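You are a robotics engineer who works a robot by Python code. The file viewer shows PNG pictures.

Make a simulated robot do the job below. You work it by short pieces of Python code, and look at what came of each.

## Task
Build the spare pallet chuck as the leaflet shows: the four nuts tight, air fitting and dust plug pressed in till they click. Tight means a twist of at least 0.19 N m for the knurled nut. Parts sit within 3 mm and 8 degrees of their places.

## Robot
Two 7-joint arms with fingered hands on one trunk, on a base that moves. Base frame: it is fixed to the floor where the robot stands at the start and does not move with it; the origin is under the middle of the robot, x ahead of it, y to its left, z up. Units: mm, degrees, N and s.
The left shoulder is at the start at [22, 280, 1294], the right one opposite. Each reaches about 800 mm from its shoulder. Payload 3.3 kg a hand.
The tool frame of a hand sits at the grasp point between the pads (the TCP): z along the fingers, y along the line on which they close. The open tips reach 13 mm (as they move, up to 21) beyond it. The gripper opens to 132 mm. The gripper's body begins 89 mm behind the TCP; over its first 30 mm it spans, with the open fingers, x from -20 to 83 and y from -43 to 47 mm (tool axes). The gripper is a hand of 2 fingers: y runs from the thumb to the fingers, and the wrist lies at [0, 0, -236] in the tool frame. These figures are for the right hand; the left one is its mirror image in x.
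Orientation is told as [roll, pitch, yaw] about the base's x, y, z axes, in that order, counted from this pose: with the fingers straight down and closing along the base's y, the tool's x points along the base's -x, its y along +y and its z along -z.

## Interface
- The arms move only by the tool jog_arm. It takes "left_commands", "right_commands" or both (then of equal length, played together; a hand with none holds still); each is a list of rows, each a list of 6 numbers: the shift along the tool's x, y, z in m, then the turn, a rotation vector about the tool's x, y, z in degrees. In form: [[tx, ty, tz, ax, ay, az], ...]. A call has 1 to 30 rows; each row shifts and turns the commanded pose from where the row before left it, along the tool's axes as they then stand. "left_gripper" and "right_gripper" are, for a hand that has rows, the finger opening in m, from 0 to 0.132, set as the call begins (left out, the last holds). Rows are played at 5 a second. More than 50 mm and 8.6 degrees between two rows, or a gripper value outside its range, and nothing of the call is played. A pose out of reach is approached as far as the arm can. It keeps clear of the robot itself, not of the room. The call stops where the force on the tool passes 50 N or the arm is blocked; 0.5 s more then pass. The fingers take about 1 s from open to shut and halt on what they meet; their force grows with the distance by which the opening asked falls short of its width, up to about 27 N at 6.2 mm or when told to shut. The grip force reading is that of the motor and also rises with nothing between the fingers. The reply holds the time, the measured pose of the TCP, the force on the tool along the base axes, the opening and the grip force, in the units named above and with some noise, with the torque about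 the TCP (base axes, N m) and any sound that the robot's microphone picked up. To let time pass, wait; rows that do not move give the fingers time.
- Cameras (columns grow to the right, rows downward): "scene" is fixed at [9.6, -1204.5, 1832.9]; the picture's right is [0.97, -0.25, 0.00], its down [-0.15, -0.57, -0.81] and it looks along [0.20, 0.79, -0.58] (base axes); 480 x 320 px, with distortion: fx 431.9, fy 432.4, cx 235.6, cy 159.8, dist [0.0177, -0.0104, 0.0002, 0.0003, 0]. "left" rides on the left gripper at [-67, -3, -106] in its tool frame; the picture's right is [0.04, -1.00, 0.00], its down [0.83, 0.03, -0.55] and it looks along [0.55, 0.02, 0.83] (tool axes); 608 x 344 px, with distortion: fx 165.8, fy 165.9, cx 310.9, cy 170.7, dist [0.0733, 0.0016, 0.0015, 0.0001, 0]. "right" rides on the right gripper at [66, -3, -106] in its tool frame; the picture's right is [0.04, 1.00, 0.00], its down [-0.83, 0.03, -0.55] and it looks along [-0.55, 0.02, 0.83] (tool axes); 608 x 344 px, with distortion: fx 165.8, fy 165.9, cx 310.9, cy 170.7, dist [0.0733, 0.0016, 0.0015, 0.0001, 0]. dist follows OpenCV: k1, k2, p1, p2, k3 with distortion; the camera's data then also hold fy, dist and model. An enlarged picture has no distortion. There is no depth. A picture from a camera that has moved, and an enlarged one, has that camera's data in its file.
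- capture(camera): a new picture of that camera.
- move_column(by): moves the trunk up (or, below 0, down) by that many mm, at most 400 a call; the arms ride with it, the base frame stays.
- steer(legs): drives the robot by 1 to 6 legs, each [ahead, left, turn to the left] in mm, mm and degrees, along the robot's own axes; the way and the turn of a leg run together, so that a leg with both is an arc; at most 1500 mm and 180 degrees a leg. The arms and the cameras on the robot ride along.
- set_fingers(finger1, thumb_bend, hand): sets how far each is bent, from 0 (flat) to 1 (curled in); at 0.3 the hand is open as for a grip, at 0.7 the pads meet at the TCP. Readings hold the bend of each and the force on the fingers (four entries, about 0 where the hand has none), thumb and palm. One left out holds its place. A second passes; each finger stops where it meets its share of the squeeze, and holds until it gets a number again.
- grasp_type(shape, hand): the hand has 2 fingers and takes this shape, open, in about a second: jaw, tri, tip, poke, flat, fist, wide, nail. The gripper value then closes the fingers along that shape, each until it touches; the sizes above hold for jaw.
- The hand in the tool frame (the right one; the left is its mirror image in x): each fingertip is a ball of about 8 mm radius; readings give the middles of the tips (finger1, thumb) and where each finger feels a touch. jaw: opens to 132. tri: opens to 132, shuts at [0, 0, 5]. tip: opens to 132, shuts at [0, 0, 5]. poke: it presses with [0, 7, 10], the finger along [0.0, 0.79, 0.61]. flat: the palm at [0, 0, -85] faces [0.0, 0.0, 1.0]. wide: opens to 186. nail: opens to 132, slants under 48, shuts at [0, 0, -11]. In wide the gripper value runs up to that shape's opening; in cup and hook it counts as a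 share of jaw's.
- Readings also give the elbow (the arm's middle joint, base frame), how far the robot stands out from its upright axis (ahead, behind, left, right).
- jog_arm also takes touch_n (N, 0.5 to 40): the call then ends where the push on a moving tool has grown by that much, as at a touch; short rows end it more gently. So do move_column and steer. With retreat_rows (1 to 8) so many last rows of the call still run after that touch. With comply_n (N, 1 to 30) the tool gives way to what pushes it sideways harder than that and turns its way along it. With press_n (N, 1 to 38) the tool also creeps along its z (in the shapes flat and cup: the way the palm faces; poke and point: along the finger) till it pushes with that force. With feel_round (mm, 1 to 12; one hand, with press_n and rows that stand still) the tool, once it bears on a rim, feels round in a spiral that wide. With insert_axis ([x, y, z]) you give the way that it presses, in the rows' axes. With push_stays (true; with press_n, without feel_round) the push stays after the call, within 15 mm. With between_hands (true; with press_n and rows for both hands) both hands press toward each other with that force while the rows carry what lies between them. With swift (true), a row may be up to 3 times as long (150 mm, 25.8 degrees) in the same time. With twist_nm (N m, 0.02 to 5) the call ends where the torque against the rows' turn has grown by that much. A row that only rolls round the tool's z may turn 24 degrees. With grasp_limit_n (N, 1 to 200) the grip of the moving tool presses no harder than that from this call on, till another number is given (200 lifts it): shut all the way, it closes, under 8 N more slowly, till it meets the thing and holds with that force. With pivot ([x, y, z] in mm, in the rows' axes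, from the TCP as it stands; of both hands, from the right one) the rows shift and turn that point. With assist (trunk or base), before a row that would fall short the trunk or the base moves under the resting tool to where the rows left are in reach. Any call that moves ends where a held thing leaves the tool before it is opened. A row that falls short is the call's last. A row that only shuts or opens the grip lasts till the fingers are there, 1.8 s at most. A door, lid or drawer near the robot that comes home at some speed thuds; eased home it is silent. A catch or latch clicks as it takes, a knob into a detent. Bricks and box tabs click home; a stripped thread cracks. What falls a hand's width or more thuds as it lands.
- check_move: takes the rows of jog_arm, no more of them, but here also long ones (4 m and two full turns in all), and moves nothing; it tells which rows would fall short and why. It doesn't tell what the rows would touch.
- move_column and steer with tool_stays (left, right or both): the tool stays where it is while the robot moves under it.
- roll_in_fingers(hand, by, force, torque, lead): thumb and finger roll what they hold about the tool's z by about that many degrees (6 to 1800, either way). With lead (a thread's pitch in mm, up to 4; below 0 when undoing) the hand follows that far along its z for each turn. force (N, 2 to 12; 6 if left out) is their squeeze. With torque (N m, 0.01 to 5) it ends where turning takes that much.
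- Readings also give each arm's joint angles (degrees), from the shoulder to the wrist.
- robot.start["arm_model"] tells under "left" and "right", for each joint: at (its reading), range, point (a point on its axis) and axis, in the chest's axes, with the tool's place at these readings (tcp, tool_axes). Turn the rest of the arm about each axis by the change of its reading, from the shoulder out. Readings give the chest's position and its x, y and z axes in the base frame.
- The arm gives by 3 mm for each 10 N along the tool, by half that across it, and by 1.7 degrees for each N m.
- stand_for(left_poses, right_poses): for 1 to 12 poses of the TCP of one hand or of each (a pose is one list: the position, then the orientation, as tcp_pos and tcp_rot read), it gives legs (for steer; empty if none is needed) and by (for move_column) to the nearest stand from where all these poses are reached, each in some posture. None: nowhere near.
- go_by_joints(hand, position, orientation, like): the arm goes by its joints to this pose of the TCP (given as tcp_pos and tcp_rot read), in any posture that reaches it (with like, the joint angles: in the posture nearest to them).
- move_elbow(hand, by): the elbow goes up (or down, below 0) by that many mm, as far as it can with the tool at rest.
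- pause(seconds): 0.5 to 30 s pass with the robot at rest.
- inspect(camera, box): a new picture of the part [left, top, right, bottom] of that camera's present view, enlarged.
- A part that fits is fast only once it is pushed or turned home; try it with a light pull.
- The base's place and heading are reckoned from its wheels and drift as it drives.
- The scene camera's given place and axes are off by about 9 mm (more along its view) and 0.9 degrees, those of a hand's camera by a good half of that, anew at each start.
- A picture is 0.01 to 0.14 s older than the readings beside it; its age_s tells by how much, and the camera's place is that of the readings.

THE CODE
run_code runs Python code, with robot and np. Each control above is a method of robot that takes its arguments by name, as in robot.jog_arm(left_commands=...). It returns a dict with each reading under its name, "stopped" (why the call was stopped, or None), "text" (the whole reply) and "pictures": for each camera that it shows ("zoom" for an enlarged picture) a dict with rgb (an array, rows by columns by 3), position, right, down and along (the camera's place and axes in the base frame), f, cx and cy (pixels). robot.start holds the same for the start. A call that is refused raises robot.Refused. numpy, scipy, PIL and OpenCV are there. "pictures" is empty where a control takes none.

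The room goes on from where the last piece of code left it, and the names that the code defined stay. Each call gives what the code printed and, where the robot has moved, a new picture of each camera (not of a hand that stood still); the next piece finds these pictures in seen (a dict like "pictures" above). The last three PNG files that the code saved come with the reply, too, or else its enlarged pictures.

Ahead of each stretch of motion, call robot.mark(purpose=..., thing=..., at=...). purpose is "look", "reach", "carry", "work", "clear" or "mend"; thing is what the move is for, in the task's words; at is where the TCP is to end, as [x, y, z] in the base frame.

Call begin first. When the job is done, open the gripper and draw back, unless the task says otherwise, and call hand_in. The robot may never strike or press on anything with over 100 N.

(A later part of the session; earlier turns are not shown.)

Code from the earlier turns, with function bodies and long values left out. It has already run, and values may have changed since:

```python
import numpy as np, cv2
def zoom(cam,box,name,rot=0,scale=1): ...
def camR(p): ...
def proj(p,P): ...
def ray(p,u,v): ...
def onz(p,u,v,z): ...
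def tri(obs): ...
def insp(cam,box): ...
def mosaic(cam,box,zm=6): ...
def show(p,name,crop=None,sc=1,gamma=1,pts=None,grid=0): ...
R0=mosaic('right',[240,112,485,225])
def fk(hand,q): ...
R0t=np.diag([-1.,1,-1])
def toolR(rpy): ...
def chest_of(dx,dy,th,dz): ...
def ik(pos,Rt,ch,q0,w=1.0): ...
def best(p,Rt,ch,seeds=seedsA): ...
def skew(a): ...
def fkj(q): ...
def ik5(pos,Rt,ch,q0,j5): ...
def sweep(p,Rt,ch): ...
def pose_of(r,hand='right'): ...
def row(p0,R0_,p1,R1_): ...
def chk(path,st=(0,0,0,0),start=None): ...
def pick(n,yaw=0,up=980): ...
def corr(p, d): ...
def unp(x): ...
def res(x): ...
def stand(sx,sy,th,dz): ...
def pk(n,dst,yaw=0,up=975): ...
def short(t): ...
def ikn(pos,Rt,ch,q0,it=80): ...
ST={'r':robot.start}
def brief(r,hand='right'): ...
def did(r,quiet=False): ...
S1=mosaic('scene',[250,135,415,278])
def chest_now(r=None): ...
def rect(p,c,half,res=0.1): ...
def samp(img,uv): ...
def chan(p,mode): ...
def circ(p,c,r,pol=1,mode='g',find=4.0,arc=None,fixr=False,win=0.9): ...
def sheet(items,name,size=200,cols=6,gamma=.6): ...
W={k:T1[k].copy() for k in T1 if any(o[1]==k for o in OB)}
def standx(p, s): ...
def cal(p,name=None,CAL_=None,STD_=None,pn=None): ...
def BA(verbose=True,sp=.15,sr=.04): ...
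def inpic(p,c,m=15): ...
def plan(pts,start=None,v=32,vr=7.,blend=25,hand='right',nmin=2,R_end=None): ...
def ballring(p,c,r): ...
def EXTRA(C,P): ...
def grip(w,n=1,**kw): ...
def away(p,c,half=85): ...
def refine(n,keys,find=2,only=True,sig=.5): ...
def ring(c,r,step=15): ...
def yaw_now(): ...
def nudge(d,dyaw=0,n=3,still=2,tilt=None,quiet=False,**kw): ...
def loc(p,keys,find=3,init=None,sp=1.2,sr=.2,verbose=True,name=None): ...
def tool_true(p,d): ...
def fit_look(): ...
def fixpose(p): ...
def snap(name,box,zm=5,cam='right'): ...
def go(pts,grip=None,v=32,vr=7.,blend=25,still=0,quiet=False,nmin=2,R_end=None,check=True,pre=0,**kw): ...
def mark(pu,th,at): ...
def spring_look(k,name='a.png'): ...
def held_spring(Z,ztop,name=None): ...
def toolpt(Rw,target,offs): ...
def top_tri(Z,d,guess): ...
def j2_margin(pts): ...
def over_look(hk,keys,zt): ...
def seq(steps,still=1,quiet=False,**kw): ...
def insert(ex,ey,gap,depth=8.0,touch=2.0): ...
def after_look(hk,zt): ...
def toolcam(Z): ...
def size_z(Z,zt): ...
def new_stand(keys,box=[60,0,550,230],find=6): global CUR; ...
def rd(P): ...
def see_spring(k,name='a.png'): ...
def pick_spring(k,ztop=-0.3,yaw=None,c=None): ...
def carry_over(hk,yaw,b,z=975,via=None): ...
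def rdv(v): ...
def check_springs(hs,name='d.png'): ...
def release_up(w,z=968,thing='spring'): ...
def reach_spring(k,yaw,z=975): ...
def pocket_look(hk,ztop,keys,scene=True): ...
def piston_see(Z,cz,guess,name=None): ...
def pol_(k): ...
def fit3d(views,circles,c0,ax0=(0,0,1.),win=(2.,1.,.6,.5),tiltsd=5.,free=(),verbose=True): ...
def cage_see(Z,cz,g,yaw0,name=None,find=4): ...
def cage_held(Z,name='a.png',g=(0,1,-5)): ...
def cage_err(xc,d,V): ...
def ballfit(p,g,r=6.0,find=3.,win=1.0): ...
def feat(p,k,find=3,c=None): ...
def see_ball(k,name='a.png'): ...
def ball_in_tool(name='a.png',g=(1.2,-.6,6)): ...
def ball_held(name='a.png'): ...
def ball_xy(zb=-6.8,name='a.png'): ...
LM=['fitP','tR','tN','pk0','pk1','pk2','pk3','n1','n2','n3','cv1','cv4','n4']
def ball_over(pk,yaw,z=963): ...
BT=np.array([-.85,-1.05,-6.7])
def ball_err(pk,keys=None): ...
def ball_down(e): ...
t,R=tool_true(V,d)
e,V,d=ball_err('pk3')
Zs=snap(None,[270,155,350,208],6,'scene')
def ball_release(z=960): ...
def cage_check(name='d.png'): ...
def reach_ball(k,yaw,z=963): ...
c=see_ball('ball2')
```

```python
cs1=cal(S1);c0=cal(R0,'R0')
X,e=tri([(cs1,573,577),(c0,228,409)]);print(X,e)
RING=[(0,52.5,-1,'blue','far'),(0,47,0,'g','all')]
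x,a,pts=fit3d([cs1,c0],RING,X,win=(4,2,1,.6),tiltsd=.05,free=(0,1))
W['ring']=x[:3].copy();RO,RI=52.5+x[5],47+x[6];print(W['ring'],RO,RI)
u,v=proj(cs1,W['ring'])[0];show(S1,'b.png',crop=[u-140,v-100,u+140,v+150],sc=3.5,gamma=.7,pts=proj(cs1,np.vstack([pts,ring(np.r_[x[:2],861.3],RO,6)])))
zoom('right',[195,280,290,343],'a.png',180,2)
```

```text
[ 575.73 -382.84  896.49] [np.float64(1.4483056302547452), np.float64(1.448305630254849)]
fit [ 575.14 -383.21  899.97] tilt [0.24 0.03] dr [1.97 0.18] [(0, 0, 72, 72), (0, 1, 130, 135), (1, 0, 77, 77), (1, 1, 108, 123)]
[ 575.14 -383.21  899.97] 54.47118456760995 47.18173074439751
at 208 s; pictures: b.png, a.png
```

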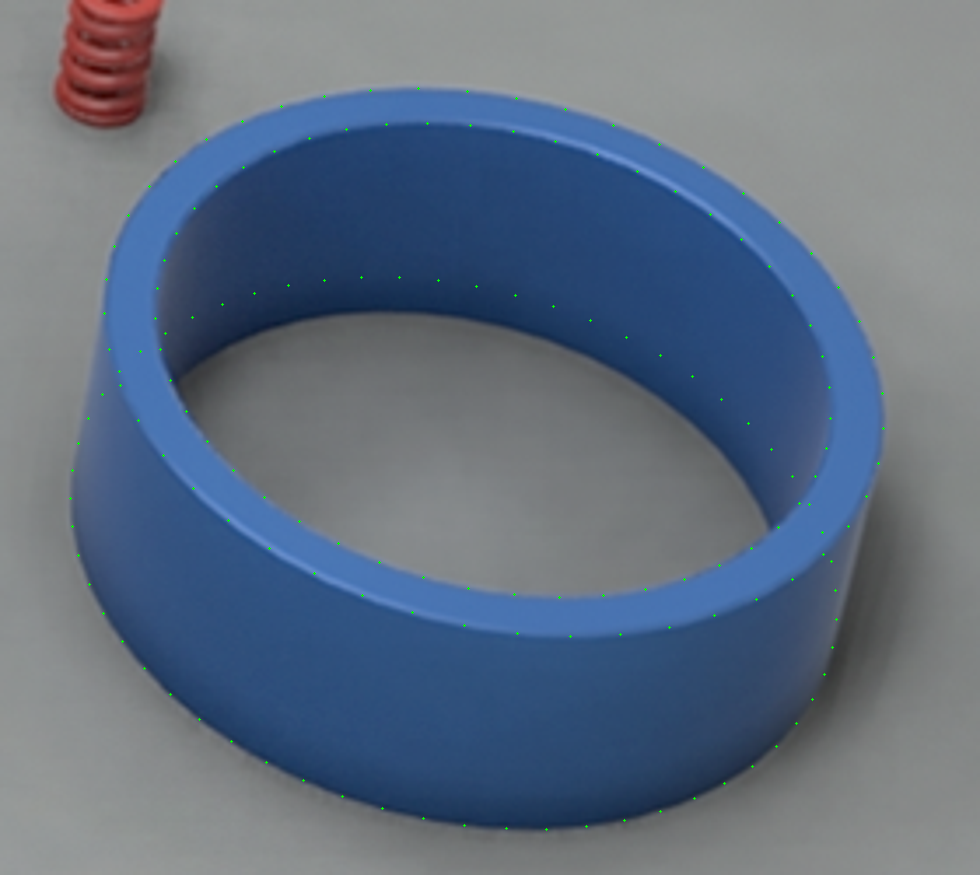

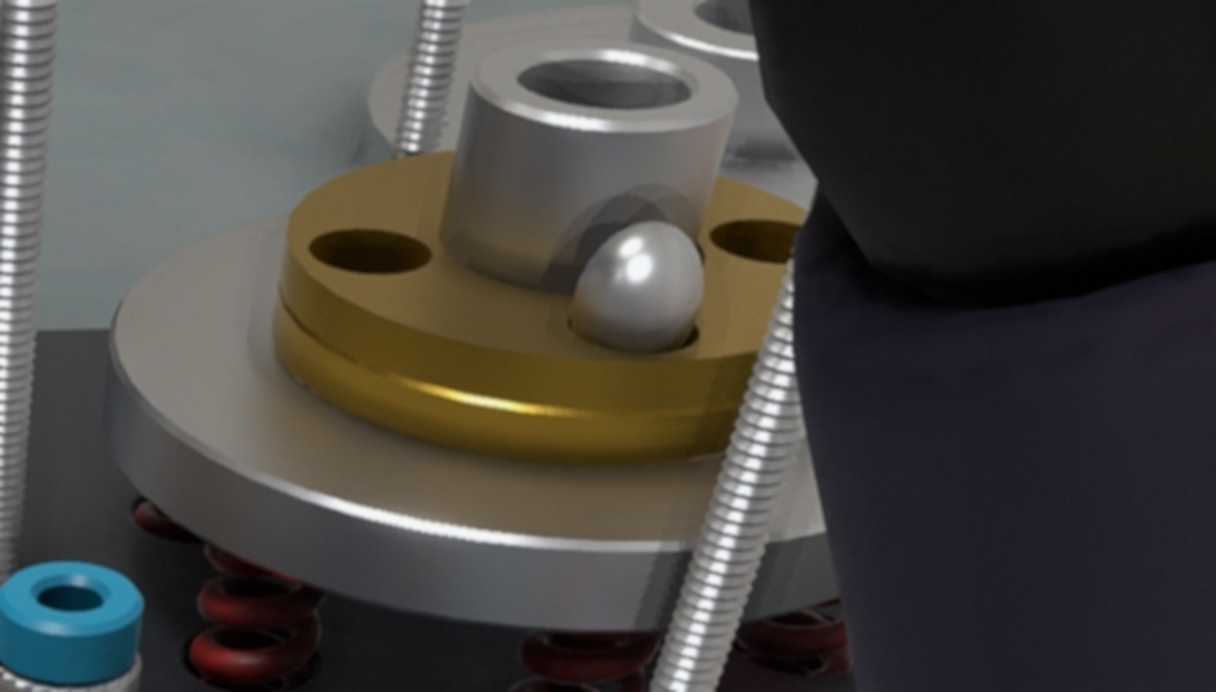

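```python
def ball_pick(c,yaw=None):
    t,R=pose_of(ST['r']);dy=0 if yaw is None else yaw-yaw_now();R1=toolR([0,0,yaw_now()+dy])
    T=c-R1@np.array([-1.0,-.8,0]);dv=T-t;dv[2]=(c[2]-4.5)-t[2]
    nudge(dv,dyaw=dy,n=4,still=0,quiet=True)
    r=did(robot.jog_arm(right_commands=[[0]*6]*4,press_n=3));print(r['right_finger forces'],r.get('right_touch'))
    bp,bc,sh=ball_in_tool('d.png',g=(1.0,-.8,6.5))
    assert r['right_contact_force'][2]>1 and abs(bp[0]+1)<2.5 and abs(bp[1]+.8)<2.5
    r=did(robot.jog_arm(right_commands=[[0]*6]*2,right_gripper=0.0,grasp_limit_n=5,press_n=3));print(r['right_finger forces'],r.get('right_touch'))
def ball_lift(pk):
    mark('carry','ball',rd(W[pk])-[0,0,2])
    r=seq([(0,0,4),(0,0,8),(0,0,8),(0,0,5)],still=0);print(r['right_finger forces'],r.get('right_touch'))
    assert 4<r['right_gripper_width']<11 and r['right_finger forces'][0]>1
    return ball_xy(name='b.png')
ball_pick(c,87);b=ball_lift('pk1')
```

```text
t 210.8 stop: None | pos [447.9, -339.9, 871.0] rot [0.0, 0.3, 86.8] F [1.0, -1.5, 3.7] T [0.0, -0.03, -0.02] w 18.5 gf 0.0 tips [[-0.3, 16.5, -11.0], [0.2, -18.1, -12.4]] q [91.0, 55.5, -122.6, 114.1, -60.3, -12.5, -19.7]
   >> right joints allow a turn about the tool's z of: [190.0, -150.0] | stops so far: 1, the hardest at 74 N
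[0.6, 0.0, 0.0, 0.0, 2.6, 0.0] [[-0.9, 15.1, -2.8], [-0.6, -15.3, -3.2]]
ball in tool (by size) [-0.21 -0.97 -6.22] at assumed z [-0.02 -0.97 -6.5 ] share 0.83
t 212.7 stop: None | pos [447.6, -340.2, 871.2] rot [0.1, 0.2, 86.8] F [0.0, 0.1, 1.0] T [-0.01, 0.01, 0.01] w 8.4 gf 5.4 tips [[-0.4, 10.3, -11.4], [0.5, -12.7, -12.0]] q [91.0, 55.6, -122.6, 114.1, -60.3, -12.4, -19.9]
   >> right joints allow a turn about the tool's z of: [190.0, -150.0] | stops so far: 1, the hardest at 74 N
[1.7, 0.0, 0.0, 0.0, 1.7, 0.0] [[-0.4, 3.7, -9.3], [0.1, -8.7, -7.5]]
t 214.1 stop: None | pos [447.3, -341.4, 894.5] rot [0.1, 0.2, 86.8] F [-0.6, -0.6, 0.5] T [-0.01, -0.01, 0.01] w 6.5 gf 5.0 tips [[-0.4, 10.3, -11.0], [-0.3, -11.8, -11.9]] q [94.8, 57.1, -121.1, 117.4, -64.4, -10.3, -17.6]
   >> right joints allow a turn about the tool's z of: [190.0, -150.0] | stops so far: 1, the hardest at 74 N
[3.8, 0.0, 0.1, 0.0, 3.7, 0.0] [[0.4, 4.7, -5.8], [0.3, -5.9, -6.7]]
ball in tool [ 0.35 -0.9  -6.8 ] 5.89
at 214 s; pictures: scene, right, d.png, b.png
```

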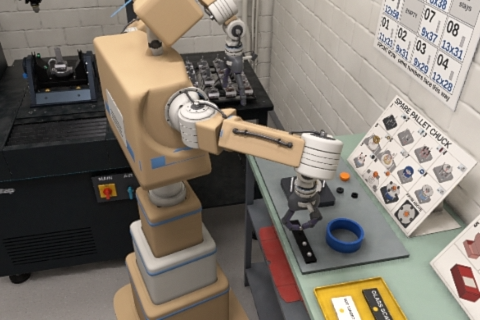

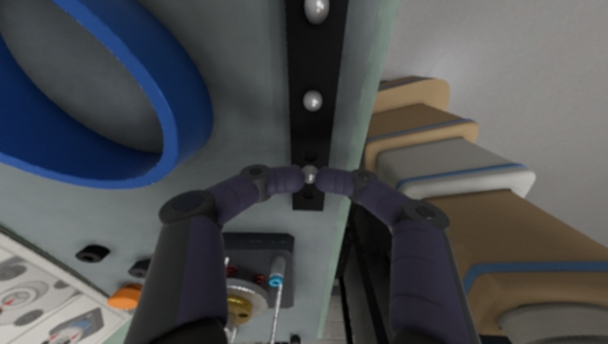

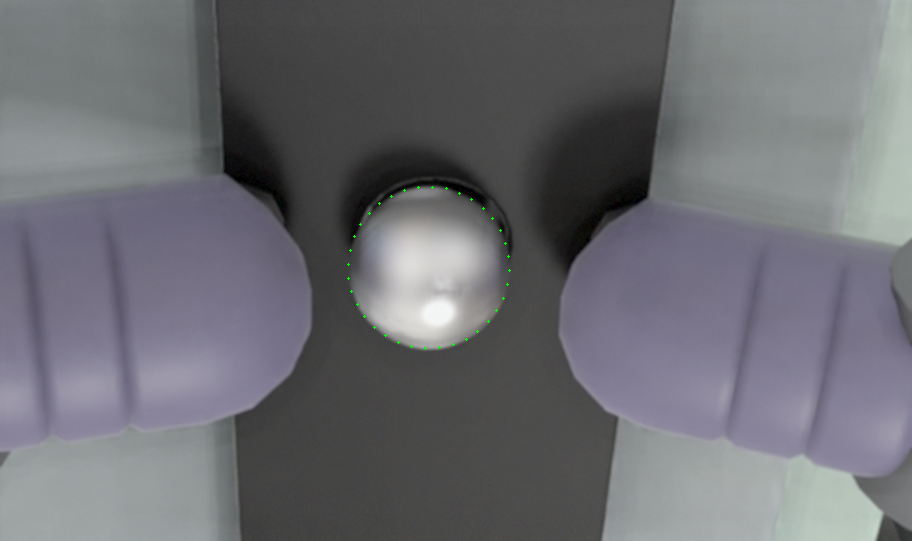

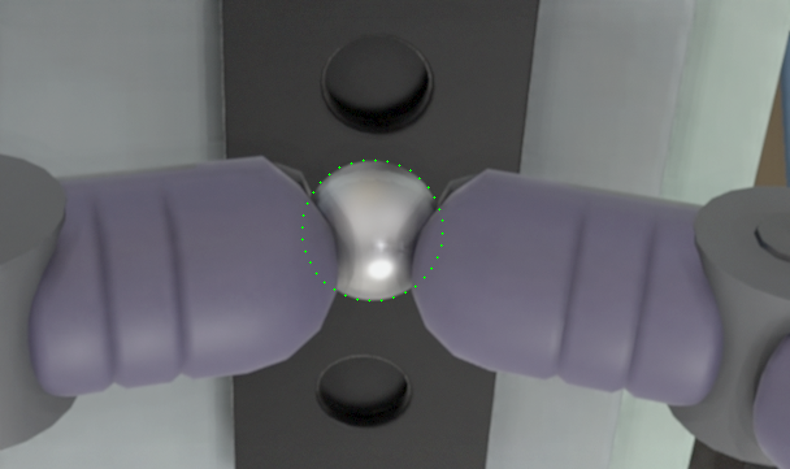

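```python
import inspect as _i
BT=np.array(b,float)
e,V,d=ball_over('pk1',87)
```

```text
[40, 82]
t 218.0 stop: None | pos [550.8, -139.2, 963.2] rot [0.1, -0.2, 87.0] F [0.4, 1.0, 0.6] T [0.01, 0.01, 0.0] w 6.4 gf 4.7 tips [[-0.4, 10.3, -11.0], [-0.3, -11.8, -11.9]] q [98.5, 15.6, -111.7, 79.4, -71.9, 11.1, -11.0]
   >> right joints allow a turn about the tool's z of: [190.0, -180.0] | stops so far: 1, the hardest at 74 N
[3.7, 0.1, 0.1, 0.0, 3.8, 0.0]
loc [-1.66 -0.74  0.76  0.05  0.23 -0.21] {'pk0': 0.01, 'n1': 0.02, 'n2': 0.05, 'cv4': 0.02}
true-read [ 1.37  4.26 -0.98] ball centre - pocket rim [ 1.87 -2.59 55.29]
at 218 s; pictures: scene, right, c.png, a.png
```

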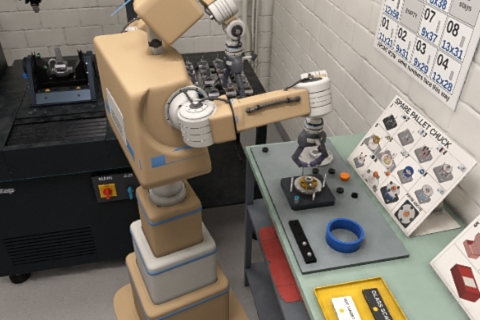

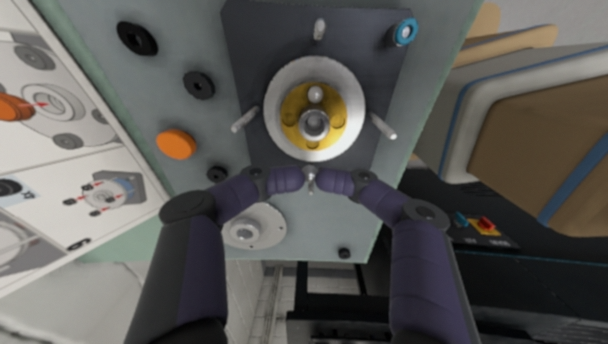

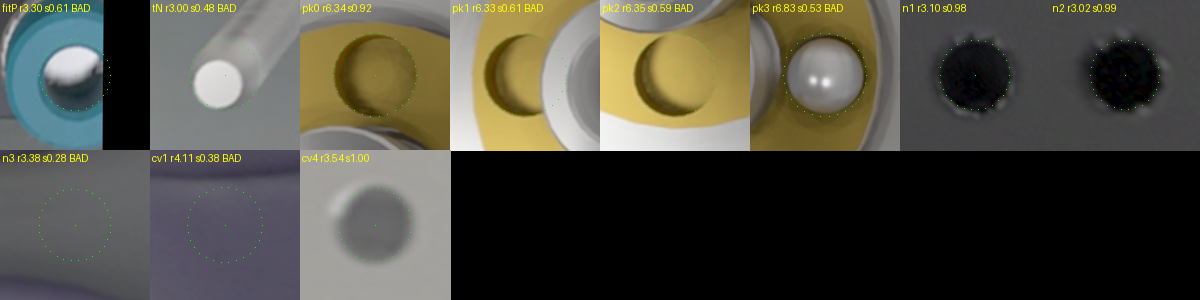

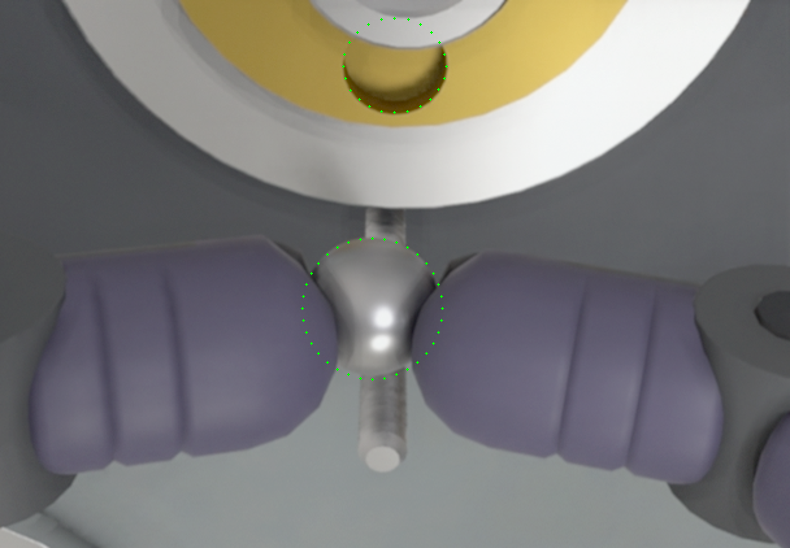

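```python
r=ball_down(e)
e,V,d=ball_err('pk1')
```

```text
t 221.5 stop: stopped in row 12 (right hand): the force on the tool changed by as much as was asked; the commanded pose now lies on the row's line, as far along as the tool got | pos [549.5, -135.8, 911.1] rot [0.1, -0.2, 87.4] F [-0.7, -0.4, 1.6] T [0.01, 0.0, 0.0] w 6.8 gf 4.5 tips [[-0.4, 10.3, -11.0], [-0.3, -11.8, -11.9]] q [92.0, 13.7, -114.0, 74.9, -67.2, 7.4, -13.0]
   >> right joints allow a turn about the tool's z of: [190.0, -170.0] | stops so far: 1, the hardest at 74 N | stopped in row 12 (right hand): the force on the tool changed by as much as was asked; the commanded pose now lies on the row's line, as far along as the tool got
[4.8, 0.0, 0.0, 0.1, 4.5, 0.0] [[-0.5, 4.7, -5.8], [-0.6, -6.2, -6.5]]
loc [-1.06 -1.11 -0.85 -0.02  0.18 -0.05] {'pk0': 0.01, 'cv1': 0.01}
true-read [0.65 2.92 0.07] ball centre - pocket rim [-0.15 -0.51  4.25]
at 222 s; pictures: scene, right, c.png, a.png
```

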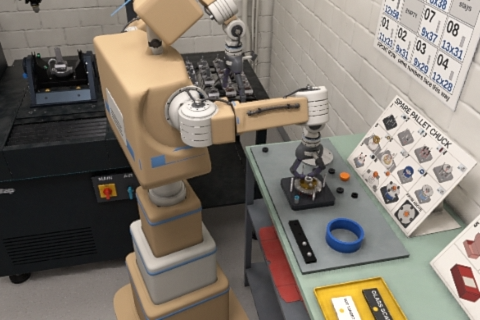

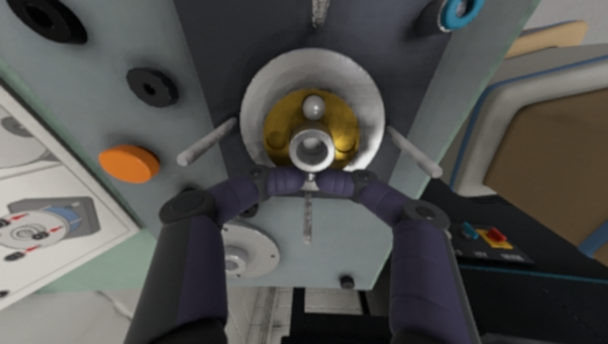

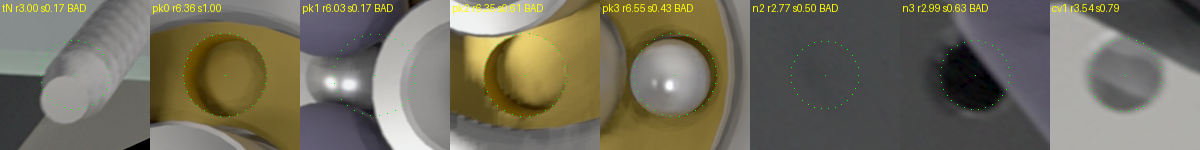

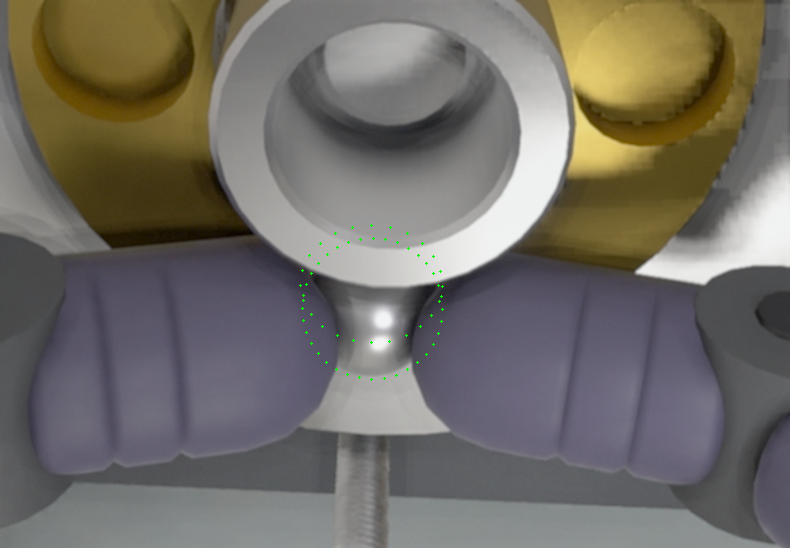

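```python
r=ball_release()
V=snap(None,[170,30,450,250],4.5);d=loc(V,LM,name='c.png')
Z=snap(None,[262,85,363,185],6);cz=cal(Z,None,pn=d)
show(Z,'a.png',sc=1.3,gamma=.7,pts=proj(cz,np.vstack([ballring(cz,W['pk1']+[0,0,2],6),ballring(cz,W['pk3']+[0,0,2],6)])))
```

```text
loc [-2.3  -2.08  0.09  0.25  0.32  0.04] {'pk0': 0.07, 'n1': 0.06, 'n2': 0.05, 'cv4': 0.05}
at 224 s; pictures: scene, right, c.png, a.png
```

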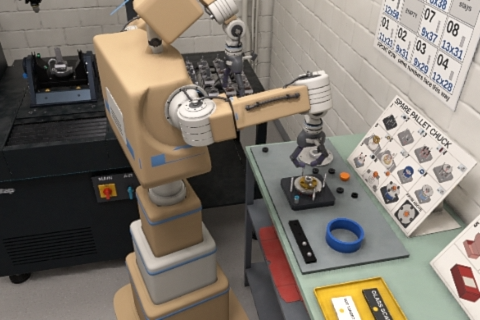

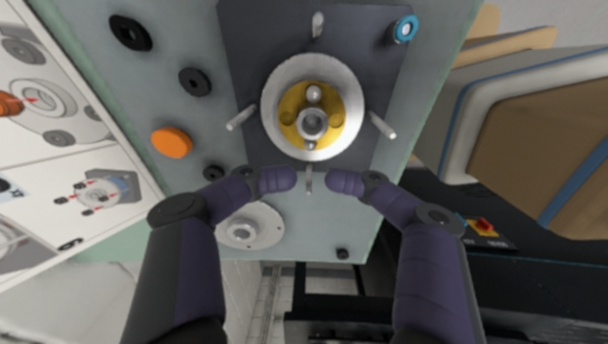

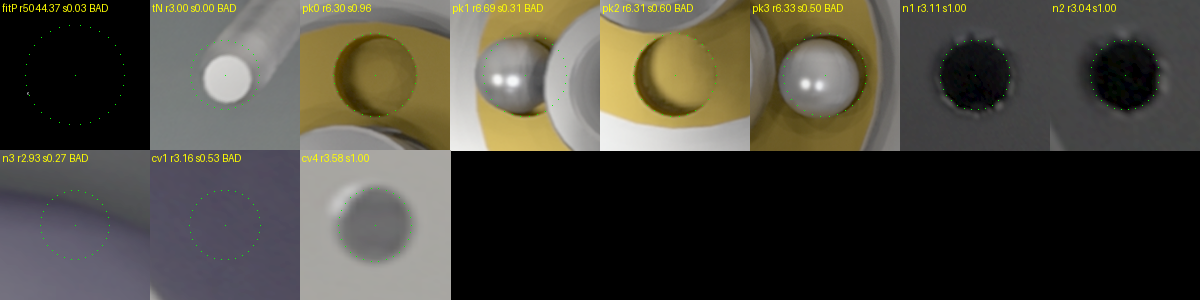

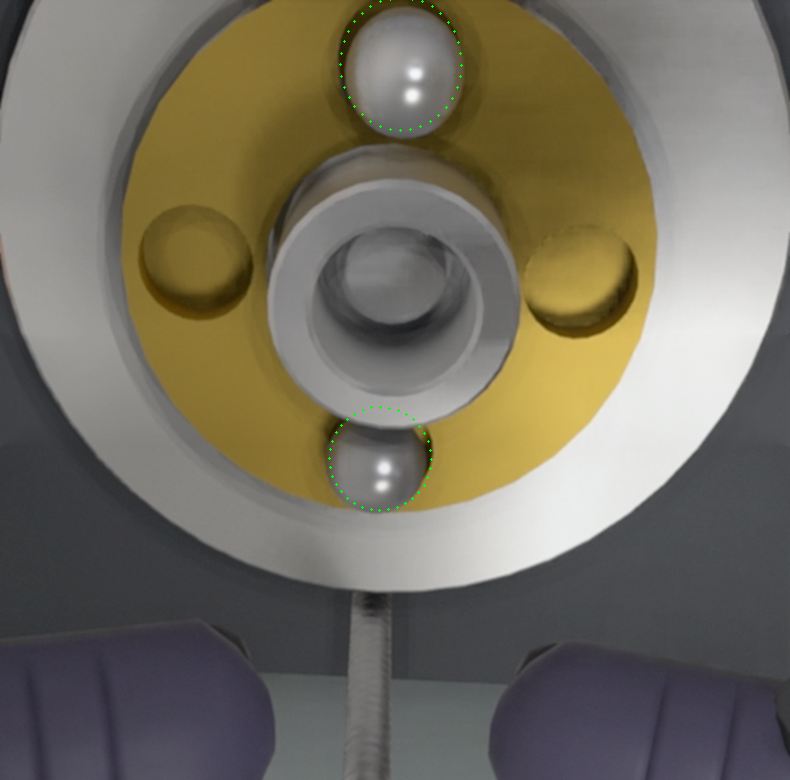

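```python
r=reach_ball('ball3',45)
c=see_ball('ball3')
```

```text
[73, 27, 29]
t 227.9 stop: None | pos [446.7, -383.1, 893.0] rot [0.2, 0.3, 45.1] F [-0.2, -0.3, 0.1] T [0.0, -0.01, 0.04] w 17.2 gf 0.1 tips [[0.1, 17.2, -11.4], [0.2, -17.3, -11.0]] q [92.6, 65.2, -118.9, 115.3, -65.0, -10.4, 14.5]
   >> right joints allow a turn about the tool's z of: [160.0, -190.0] | stops so far: 1, the hardest at 74 N
ball seen [ 447.45 -384.01  875.71] vs map [ 1.35 -0.32  0.  ] r 6.037 share 0.96
at 228 s; pictures: scene, right, a.png
```

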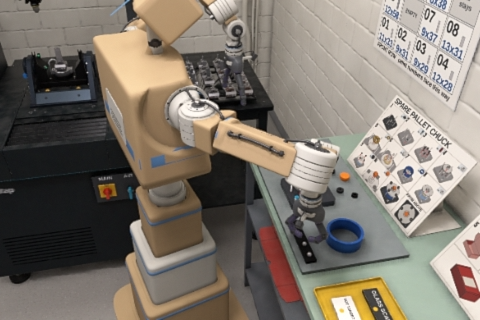

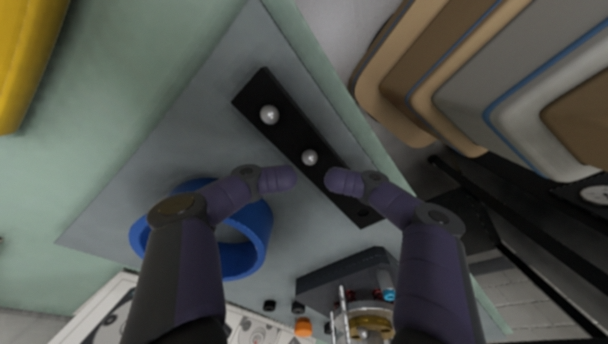

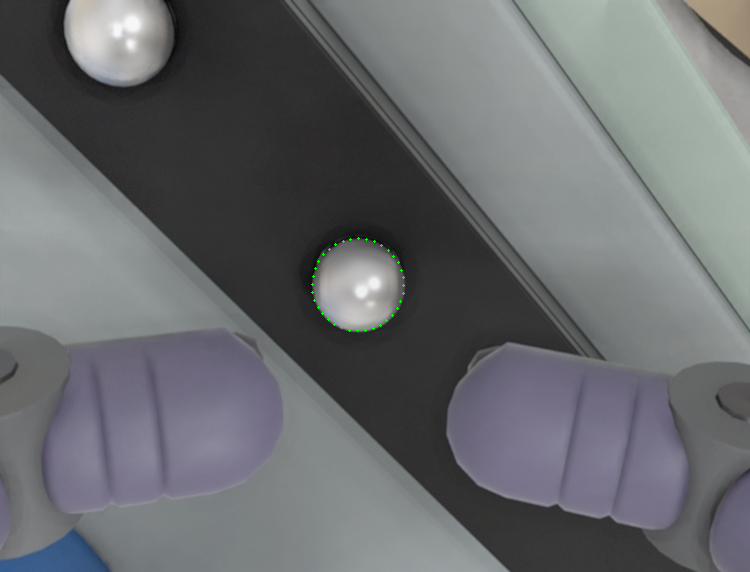

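```python
ball_pick(c)
BT=ball_lift('pk2')
```

```text
t 230.4 stop: None | pos [446.6, -382.6, 869.0] rot [0.1, 0.3, 45.1] F [-0.8, -1.3, 4.1] T [-0.02, -0.03, 0.0] w 18.3 gf 0.0 tips [[0.1, 17.2, -11.4], [-0.2, -16.8, -12.4]] q [88.3, 63.8, -119.6, 112.2, -60.9, -12.3, 12.3]
   >> right joints allow a turn about the tool's z of: [160.0, -190.0] | stops so far: 1, the hardest at 74 N
[1.2, 0.0, 0.0, 0.0, 2.3, 0.0] [[-0.2, 16.6, -3.2], [0.0, -17.8, -3.6]]
ball in tool (by size) [ 0.27 -1.68 -7.32] at assumed z [-0.3  -1.68 -6.5 ] share 0.94
t 231.8 stop: None | pos [446.2, -382.3, 869.2] rot [0.2, 0.3, 45.1] F [0.5, 0.5, 0.0] T [-0.01, -0.01, 0.02] w 8.3 gf 5.2 tips [[-0.3, 10.1, -10.8], [0.3, -14.4, -12.4]] q [88.3, 63.8, -119.5, 112.3, -60.9, -12.4, 12.4]
   >> right joints allow a turn about the tool's z of: [160.0, -190.0] | stops so far: 1, the hardest at 74 N
[1.5, 0.1, 0.0, 0.0, 1.4, 0.1] [[0.4, 3.8, -8.7], [0.0, -7.1, -8.8]]
t 233.1 stop: None | pos [446.5, -382.9, 894.2] rot [0.2, 0.2, 45.1] F [-0.1, 0.1, 0.0] T [0.0, -0.03, 0.0] w 5.7 gf 5.3 tips [[-0.3, 10.1, -10.8], [-0.3, -11.4, -12.0]] q [92.1, 65.5, -117.9, 115.5, -65.6, -10.5, 14.4]
   >> right joints allow a turn about the tool's z of: [160.0, -190.0] | stops so far: 1, the hardest at 74 N
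[3.4, 0.1, 0.0, 0.0, 3.3, 0.0] [[0.9, 4.2, -5.1], [0.8, -5.9, -6.2]]
ball in tool [ 1.7 -1.2 -6.8] 5.54
at 233 s; pictures: scene, right, d.png, b.png
```

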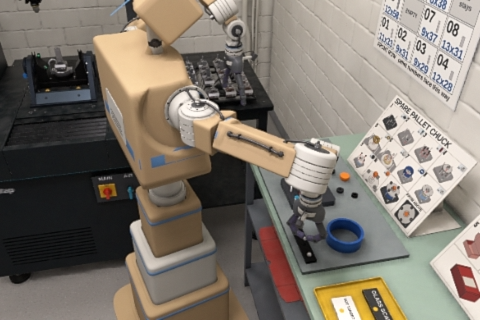

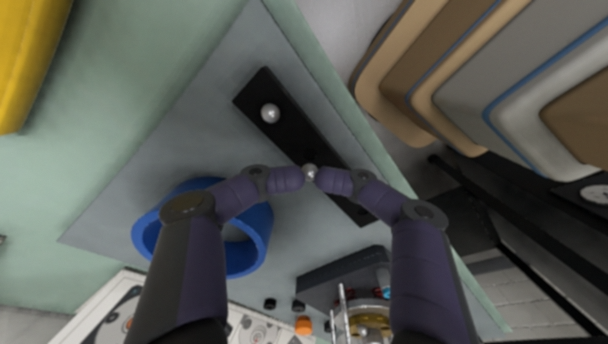

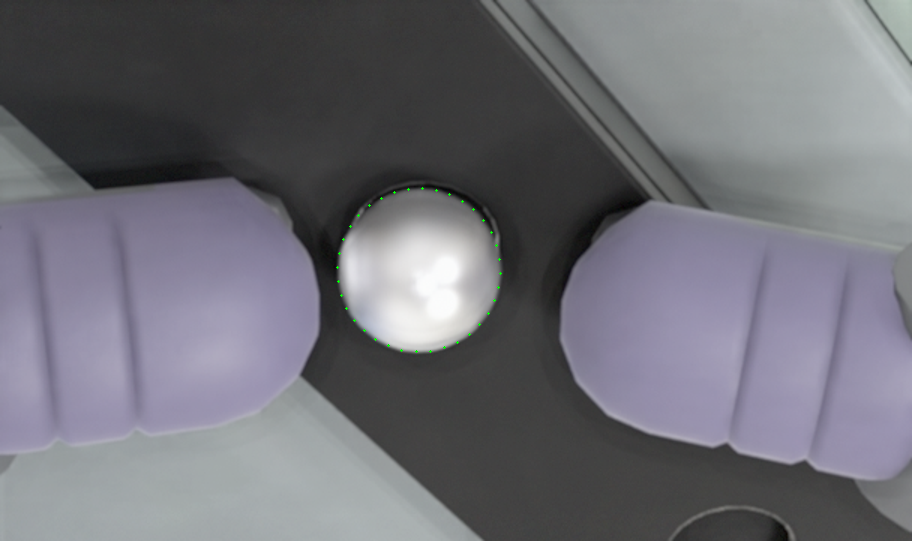

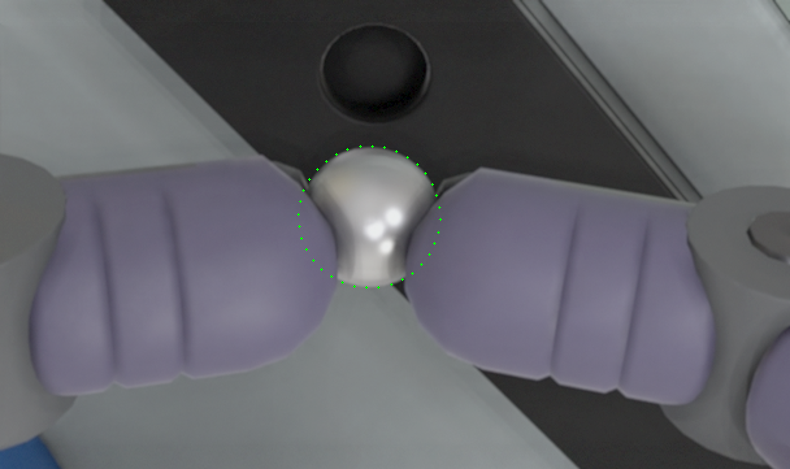

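```python
b2=ball_xy(name='b.png');assert np.linalg.norm(b2-BT)<.6
e,V,d=ball_over('pk0',-3)
b3=ball_xy(name='b.png')
```

```text
ball in tool [ 1.7 -1.2 -6.8] 5.6
[33, 80]
t 236.9 stop: None | pos [572.0, -159.2, 963.7] rot [-0.1, -0.4, -3.4] F [0.3, -1.2, 0.1] T [0.0, -0.01, 0.0] w 5.0 gf 5.2 tips [[-0.3, 10.1, -10.8], [-0.3, -11.4, -12.0]] q [98.6, 17.1, -113.2, 75.3, -71.5, 12.2, 74.0]
   >> right joints allow a turn about the tool's z of: [100.0, -260.0] | stops so far: 1, the hardest at 74 N
[4.1, 0.0, 0.1, 0.1, 4.1, 0.0]
loc [-0.66  0.9   0.69  0.05  0.03 -0.17] {'pk0': 0.11, 'pk2': 0.05, 'n3': 0.18, 'cv1': 0.07}
true-read [ 0.68  3.89 -0.02] ball centre - pocket rim [-0.68 -1.29 56.75]
ball in tool [ 1.7 -1.2 -6.8] 4.27
at 237 s; pictures: scene, right, c.png, a.png, b.png
```

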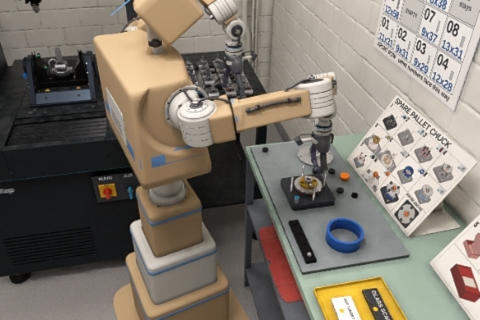

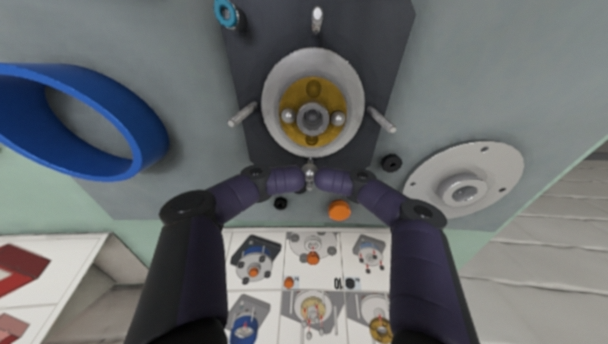

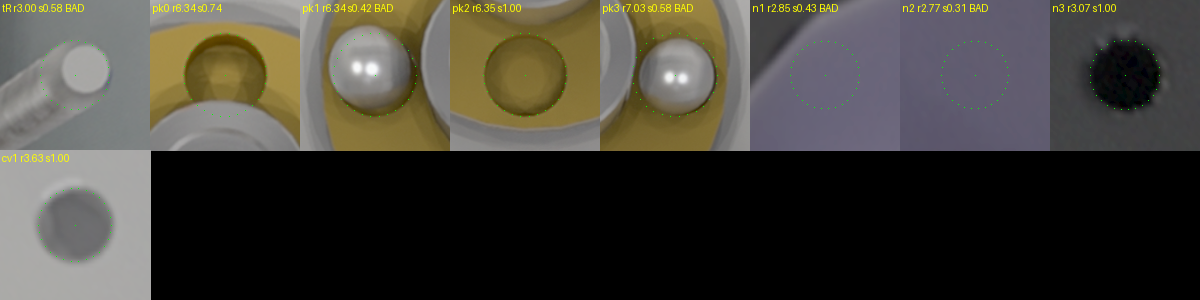

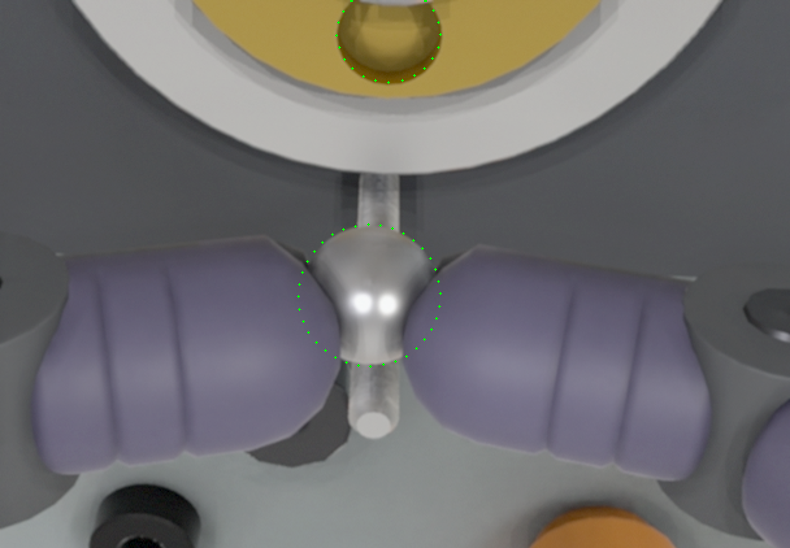

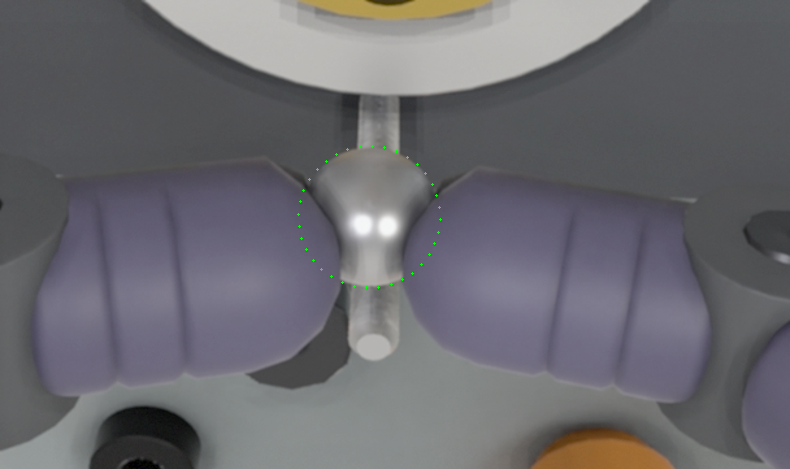

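```python
r=ball_down(e)
e,V,d=ball_err('pk0')
```

```text
t 240.2 stop: stopped in row 10 (right hand): the force on the tool changed by as much as was asked; the commanded pose now lies on the row's line, as far along as the tool got | pos [572.5, -159.0, 913.2] rot [0.0, -0.3, -3.5] F [-0.4, 0.6, -0.3] T [0.0, 0.02, 0.03] w 4.5 gf 5.3 tips [[0.2, 9.4, -11.6], [0.3, -12.2, -11.1]] q [92.2, 15.5, -115.0, 70.5, -67.1, 9.0, 71.9]
   >> right joints allow a turn about the tool's z of: [110.0, -260.0] | stops so far: 1, the hardest at 74 N | stopped in row 10 (right hand): the force on the tool changed by as much as was asked; the commanded pose now lies on the row's line, as far along as the tool got
[3.9, 0.0, 0.0, 0.0, 4.1, 0.0] [[1.5, 5.2, -4.4], [2.0, -7.1, -7.4]]
loc [ 0.04  0.46  0.96  0.06 -0.07 -0.06] {'pk2': 0.04, 'n1': 0.18, 'n2': 0.12, 'n3': 0.11}
true-read [ 0.49  4.78 -0.47] ball centre - pocket rim [-0.36 -0.21  5.79]
at 240 s; pictures: scene, right, c.png, a.png
```

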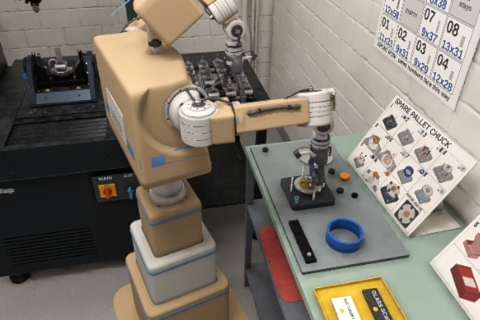

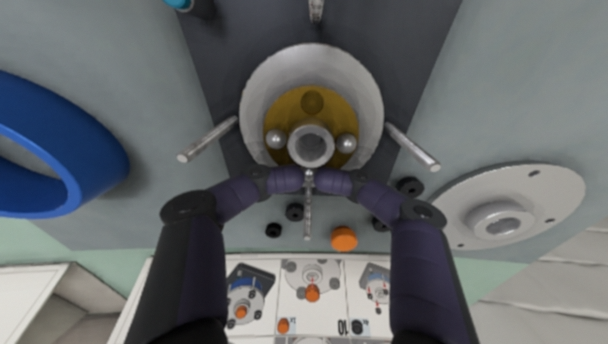

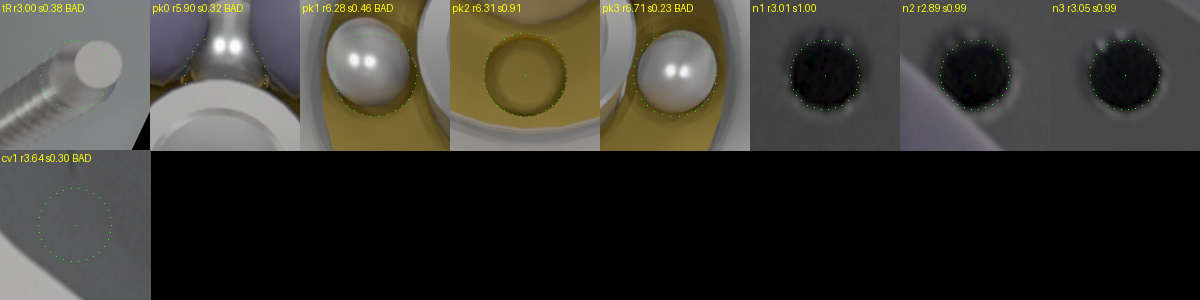

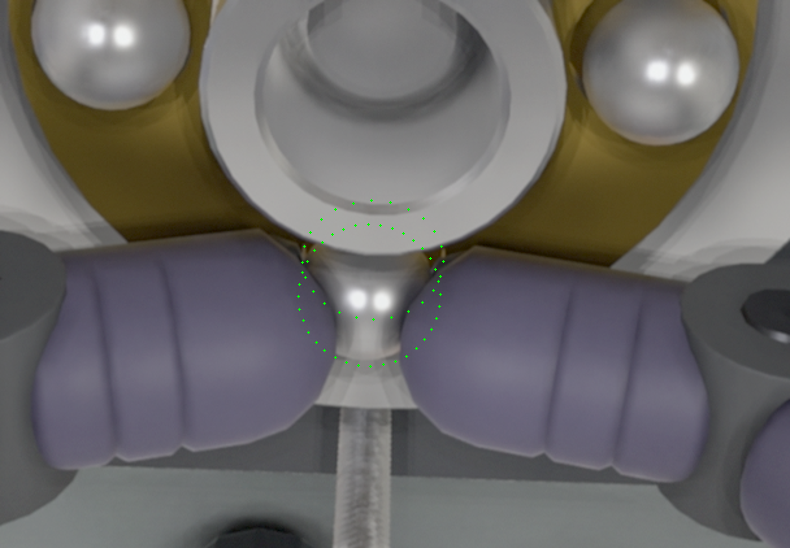

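```python
r=seq([(0.15,0.1,-1.0),(0.15,0.1,-1.0)],still=1);print(r['right_finger forces'],r.get('right_touch'))
r=ball_release()
V=snap(None,[170,30,450,250],4.5);d=loc(V,LM)
Z=snap(None,[262,75,363,175],6);cz=cal(Z,None,pn=d)
show(Z,'a.png',sc=1.3,gamma=.7,pts=proj(cz,np.vstack([ballring(cz,W[k]+[0,0,2],6) for k in ('pk0','pk1','pk3')])))
for y in (45,20,-3):
    s=rd(W['ball4']);print(y,j2_margin([(550,-190,963,-3),(s[0],s[1],953,y),(s[0],s[1],893,y),(s[0],s[1],869,y)]))
```

```text
t 241.0 stop: None | pos [572.7, -157.6, 912.3] rot [0.0, -0.4, -3.3] F [-1.5, 0.8, 2.1] T [-0.04, -0.02, -0.02] w 4.7 gf 4.7 tips [[0.2, 9.4, -11.6], [0.3, -12.2, -11.1]] q [92.0, 15.4, -115.0, 70.3, -66.9, 9.0, 71.8]
   >> right joints allow a turn about the tool's z of: [110.0, -260.0] | stops so far: 1, the hardest at 74 N
[4.7, 0.0, 0.0, 0.0, 5.1, 0.0] [[0.3, 4.1, -3.7], [1.4, -6.3, -7.2]]
loc [-1.36  1.02  0.02  0.21 -0.01 -0.26] {'pk2': 0.08, 'n1': 0.16, 'n3': 0.19, 'cv1': 0.22}
45 [71, 20, 22, 23]
20 [71, 19, 22, 23]
-3 [71, 19, 22, 23]
at 244 s; pictures: scene, right, a.png
```

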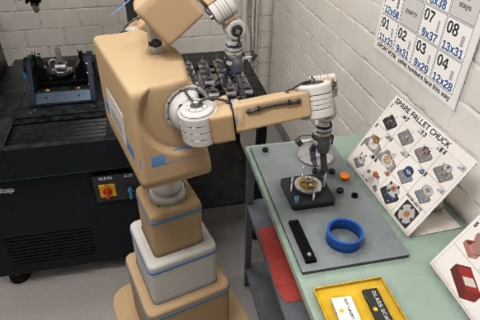

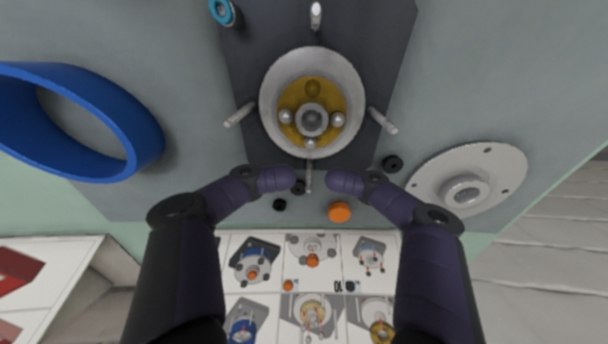

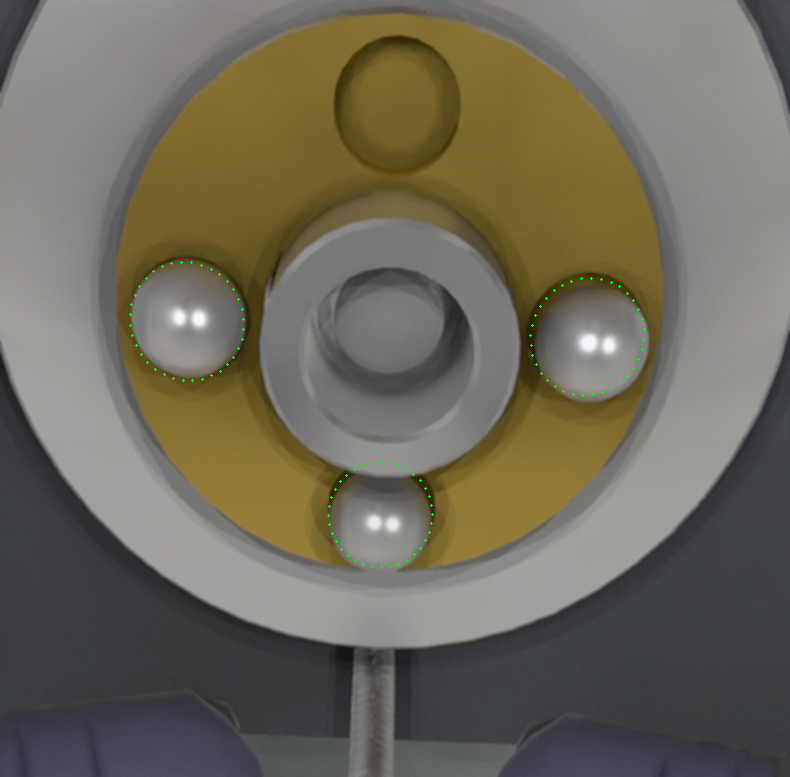

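```python
r=reach_ball('ball4',-3)
c=see_ball('ball4')
```

```text
[70, 19, 22]
t 247.4 stop: None | pos [443.3, -427.1, 895.8] rot [0.0, 0.0, -3.0] F [-0.1, 0.1, 0.1] T [0.01, -0.02, -0.01] w 16.8 gf 0.1 tips [[0.2, 17.2, -11.2], [0.0, -18.0, -11.1]] q [97.1, 72.4, -124.5, 113.3, -63.1, -9.0, 53.0]
   >> right joints allow a turn about the tool's z of: [120.0, -220.0] | stops so far: 1, the hardest at 74 N
ball seen [ 445.95 -426.95  875.91] vs map [ 2.48 -1.02  0.  ] r 6.084 share 0.93
at 247 s; pictures: scene, right, a.png
```

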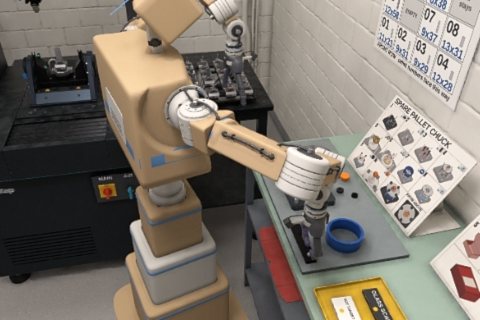

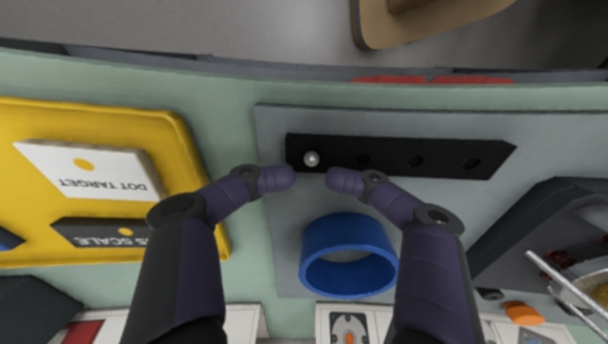

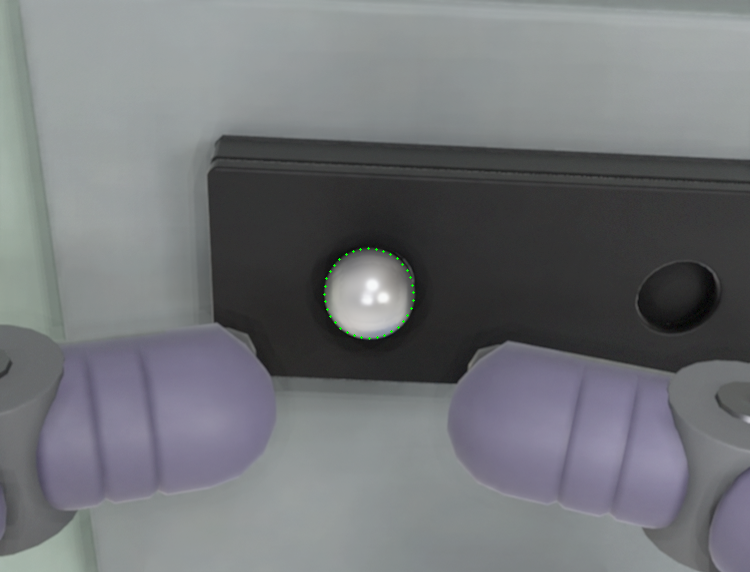

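```python
t,R=pose_of(ST['r']);cam=t+R@np.array([66,-3,-106.]);c2=cam+(c-cam)*6/6.06;print(c2)
T=c2-R@np.array([-1.4,-.8,0]);dv=T-t;dv[2]=(c[2]-4.5)-t[2];print(dv)
nudge(dv,n=4,still=0,quiet=True)
r=did(robot.jog_arm(right_commands=[[0]*6]*4,press_n=3));print(r['right_finger forces'],r.get('right_touch'))
bp,bc,sh=ball_in_tool('d.png',g=(1.0,-.8,6.5))
```

```text
[ 445.27 -426.94  877.16]
[  0.61   1.03 -24.39]
t 249.7 stop: None | pos [443.4, -423.9, 869.0] rot [0.1, -0.1, -3.0] F [0.6, 1.3, 3.7] T [0.0, 0.01, -0.01] w 18.6 gf 0.1 tips [[0.2, 17.2, -11.2], [-0.5, -17.7, -12.2]] q [92.3, 70.6, -124.1, 110.5, -58.9, -10.4, 51.6]
   >> right joints allow a turn about the tool's z of: [120.0, -220.0] | stops so far: 1, the hardest at 74 N
[2.0, 0.0, 0.1, 0.0, 1.1, 0.1] [[0.5, 15.9, -3.8], [0.2, -17.0, -3.1]]
ball in tool (by size) [-0.95 -1.95 -7.28] at assumed z [-1.51 -1.96 -6.5 ] share 1.0
at 250 s; pictures: scene, right, d.png
```

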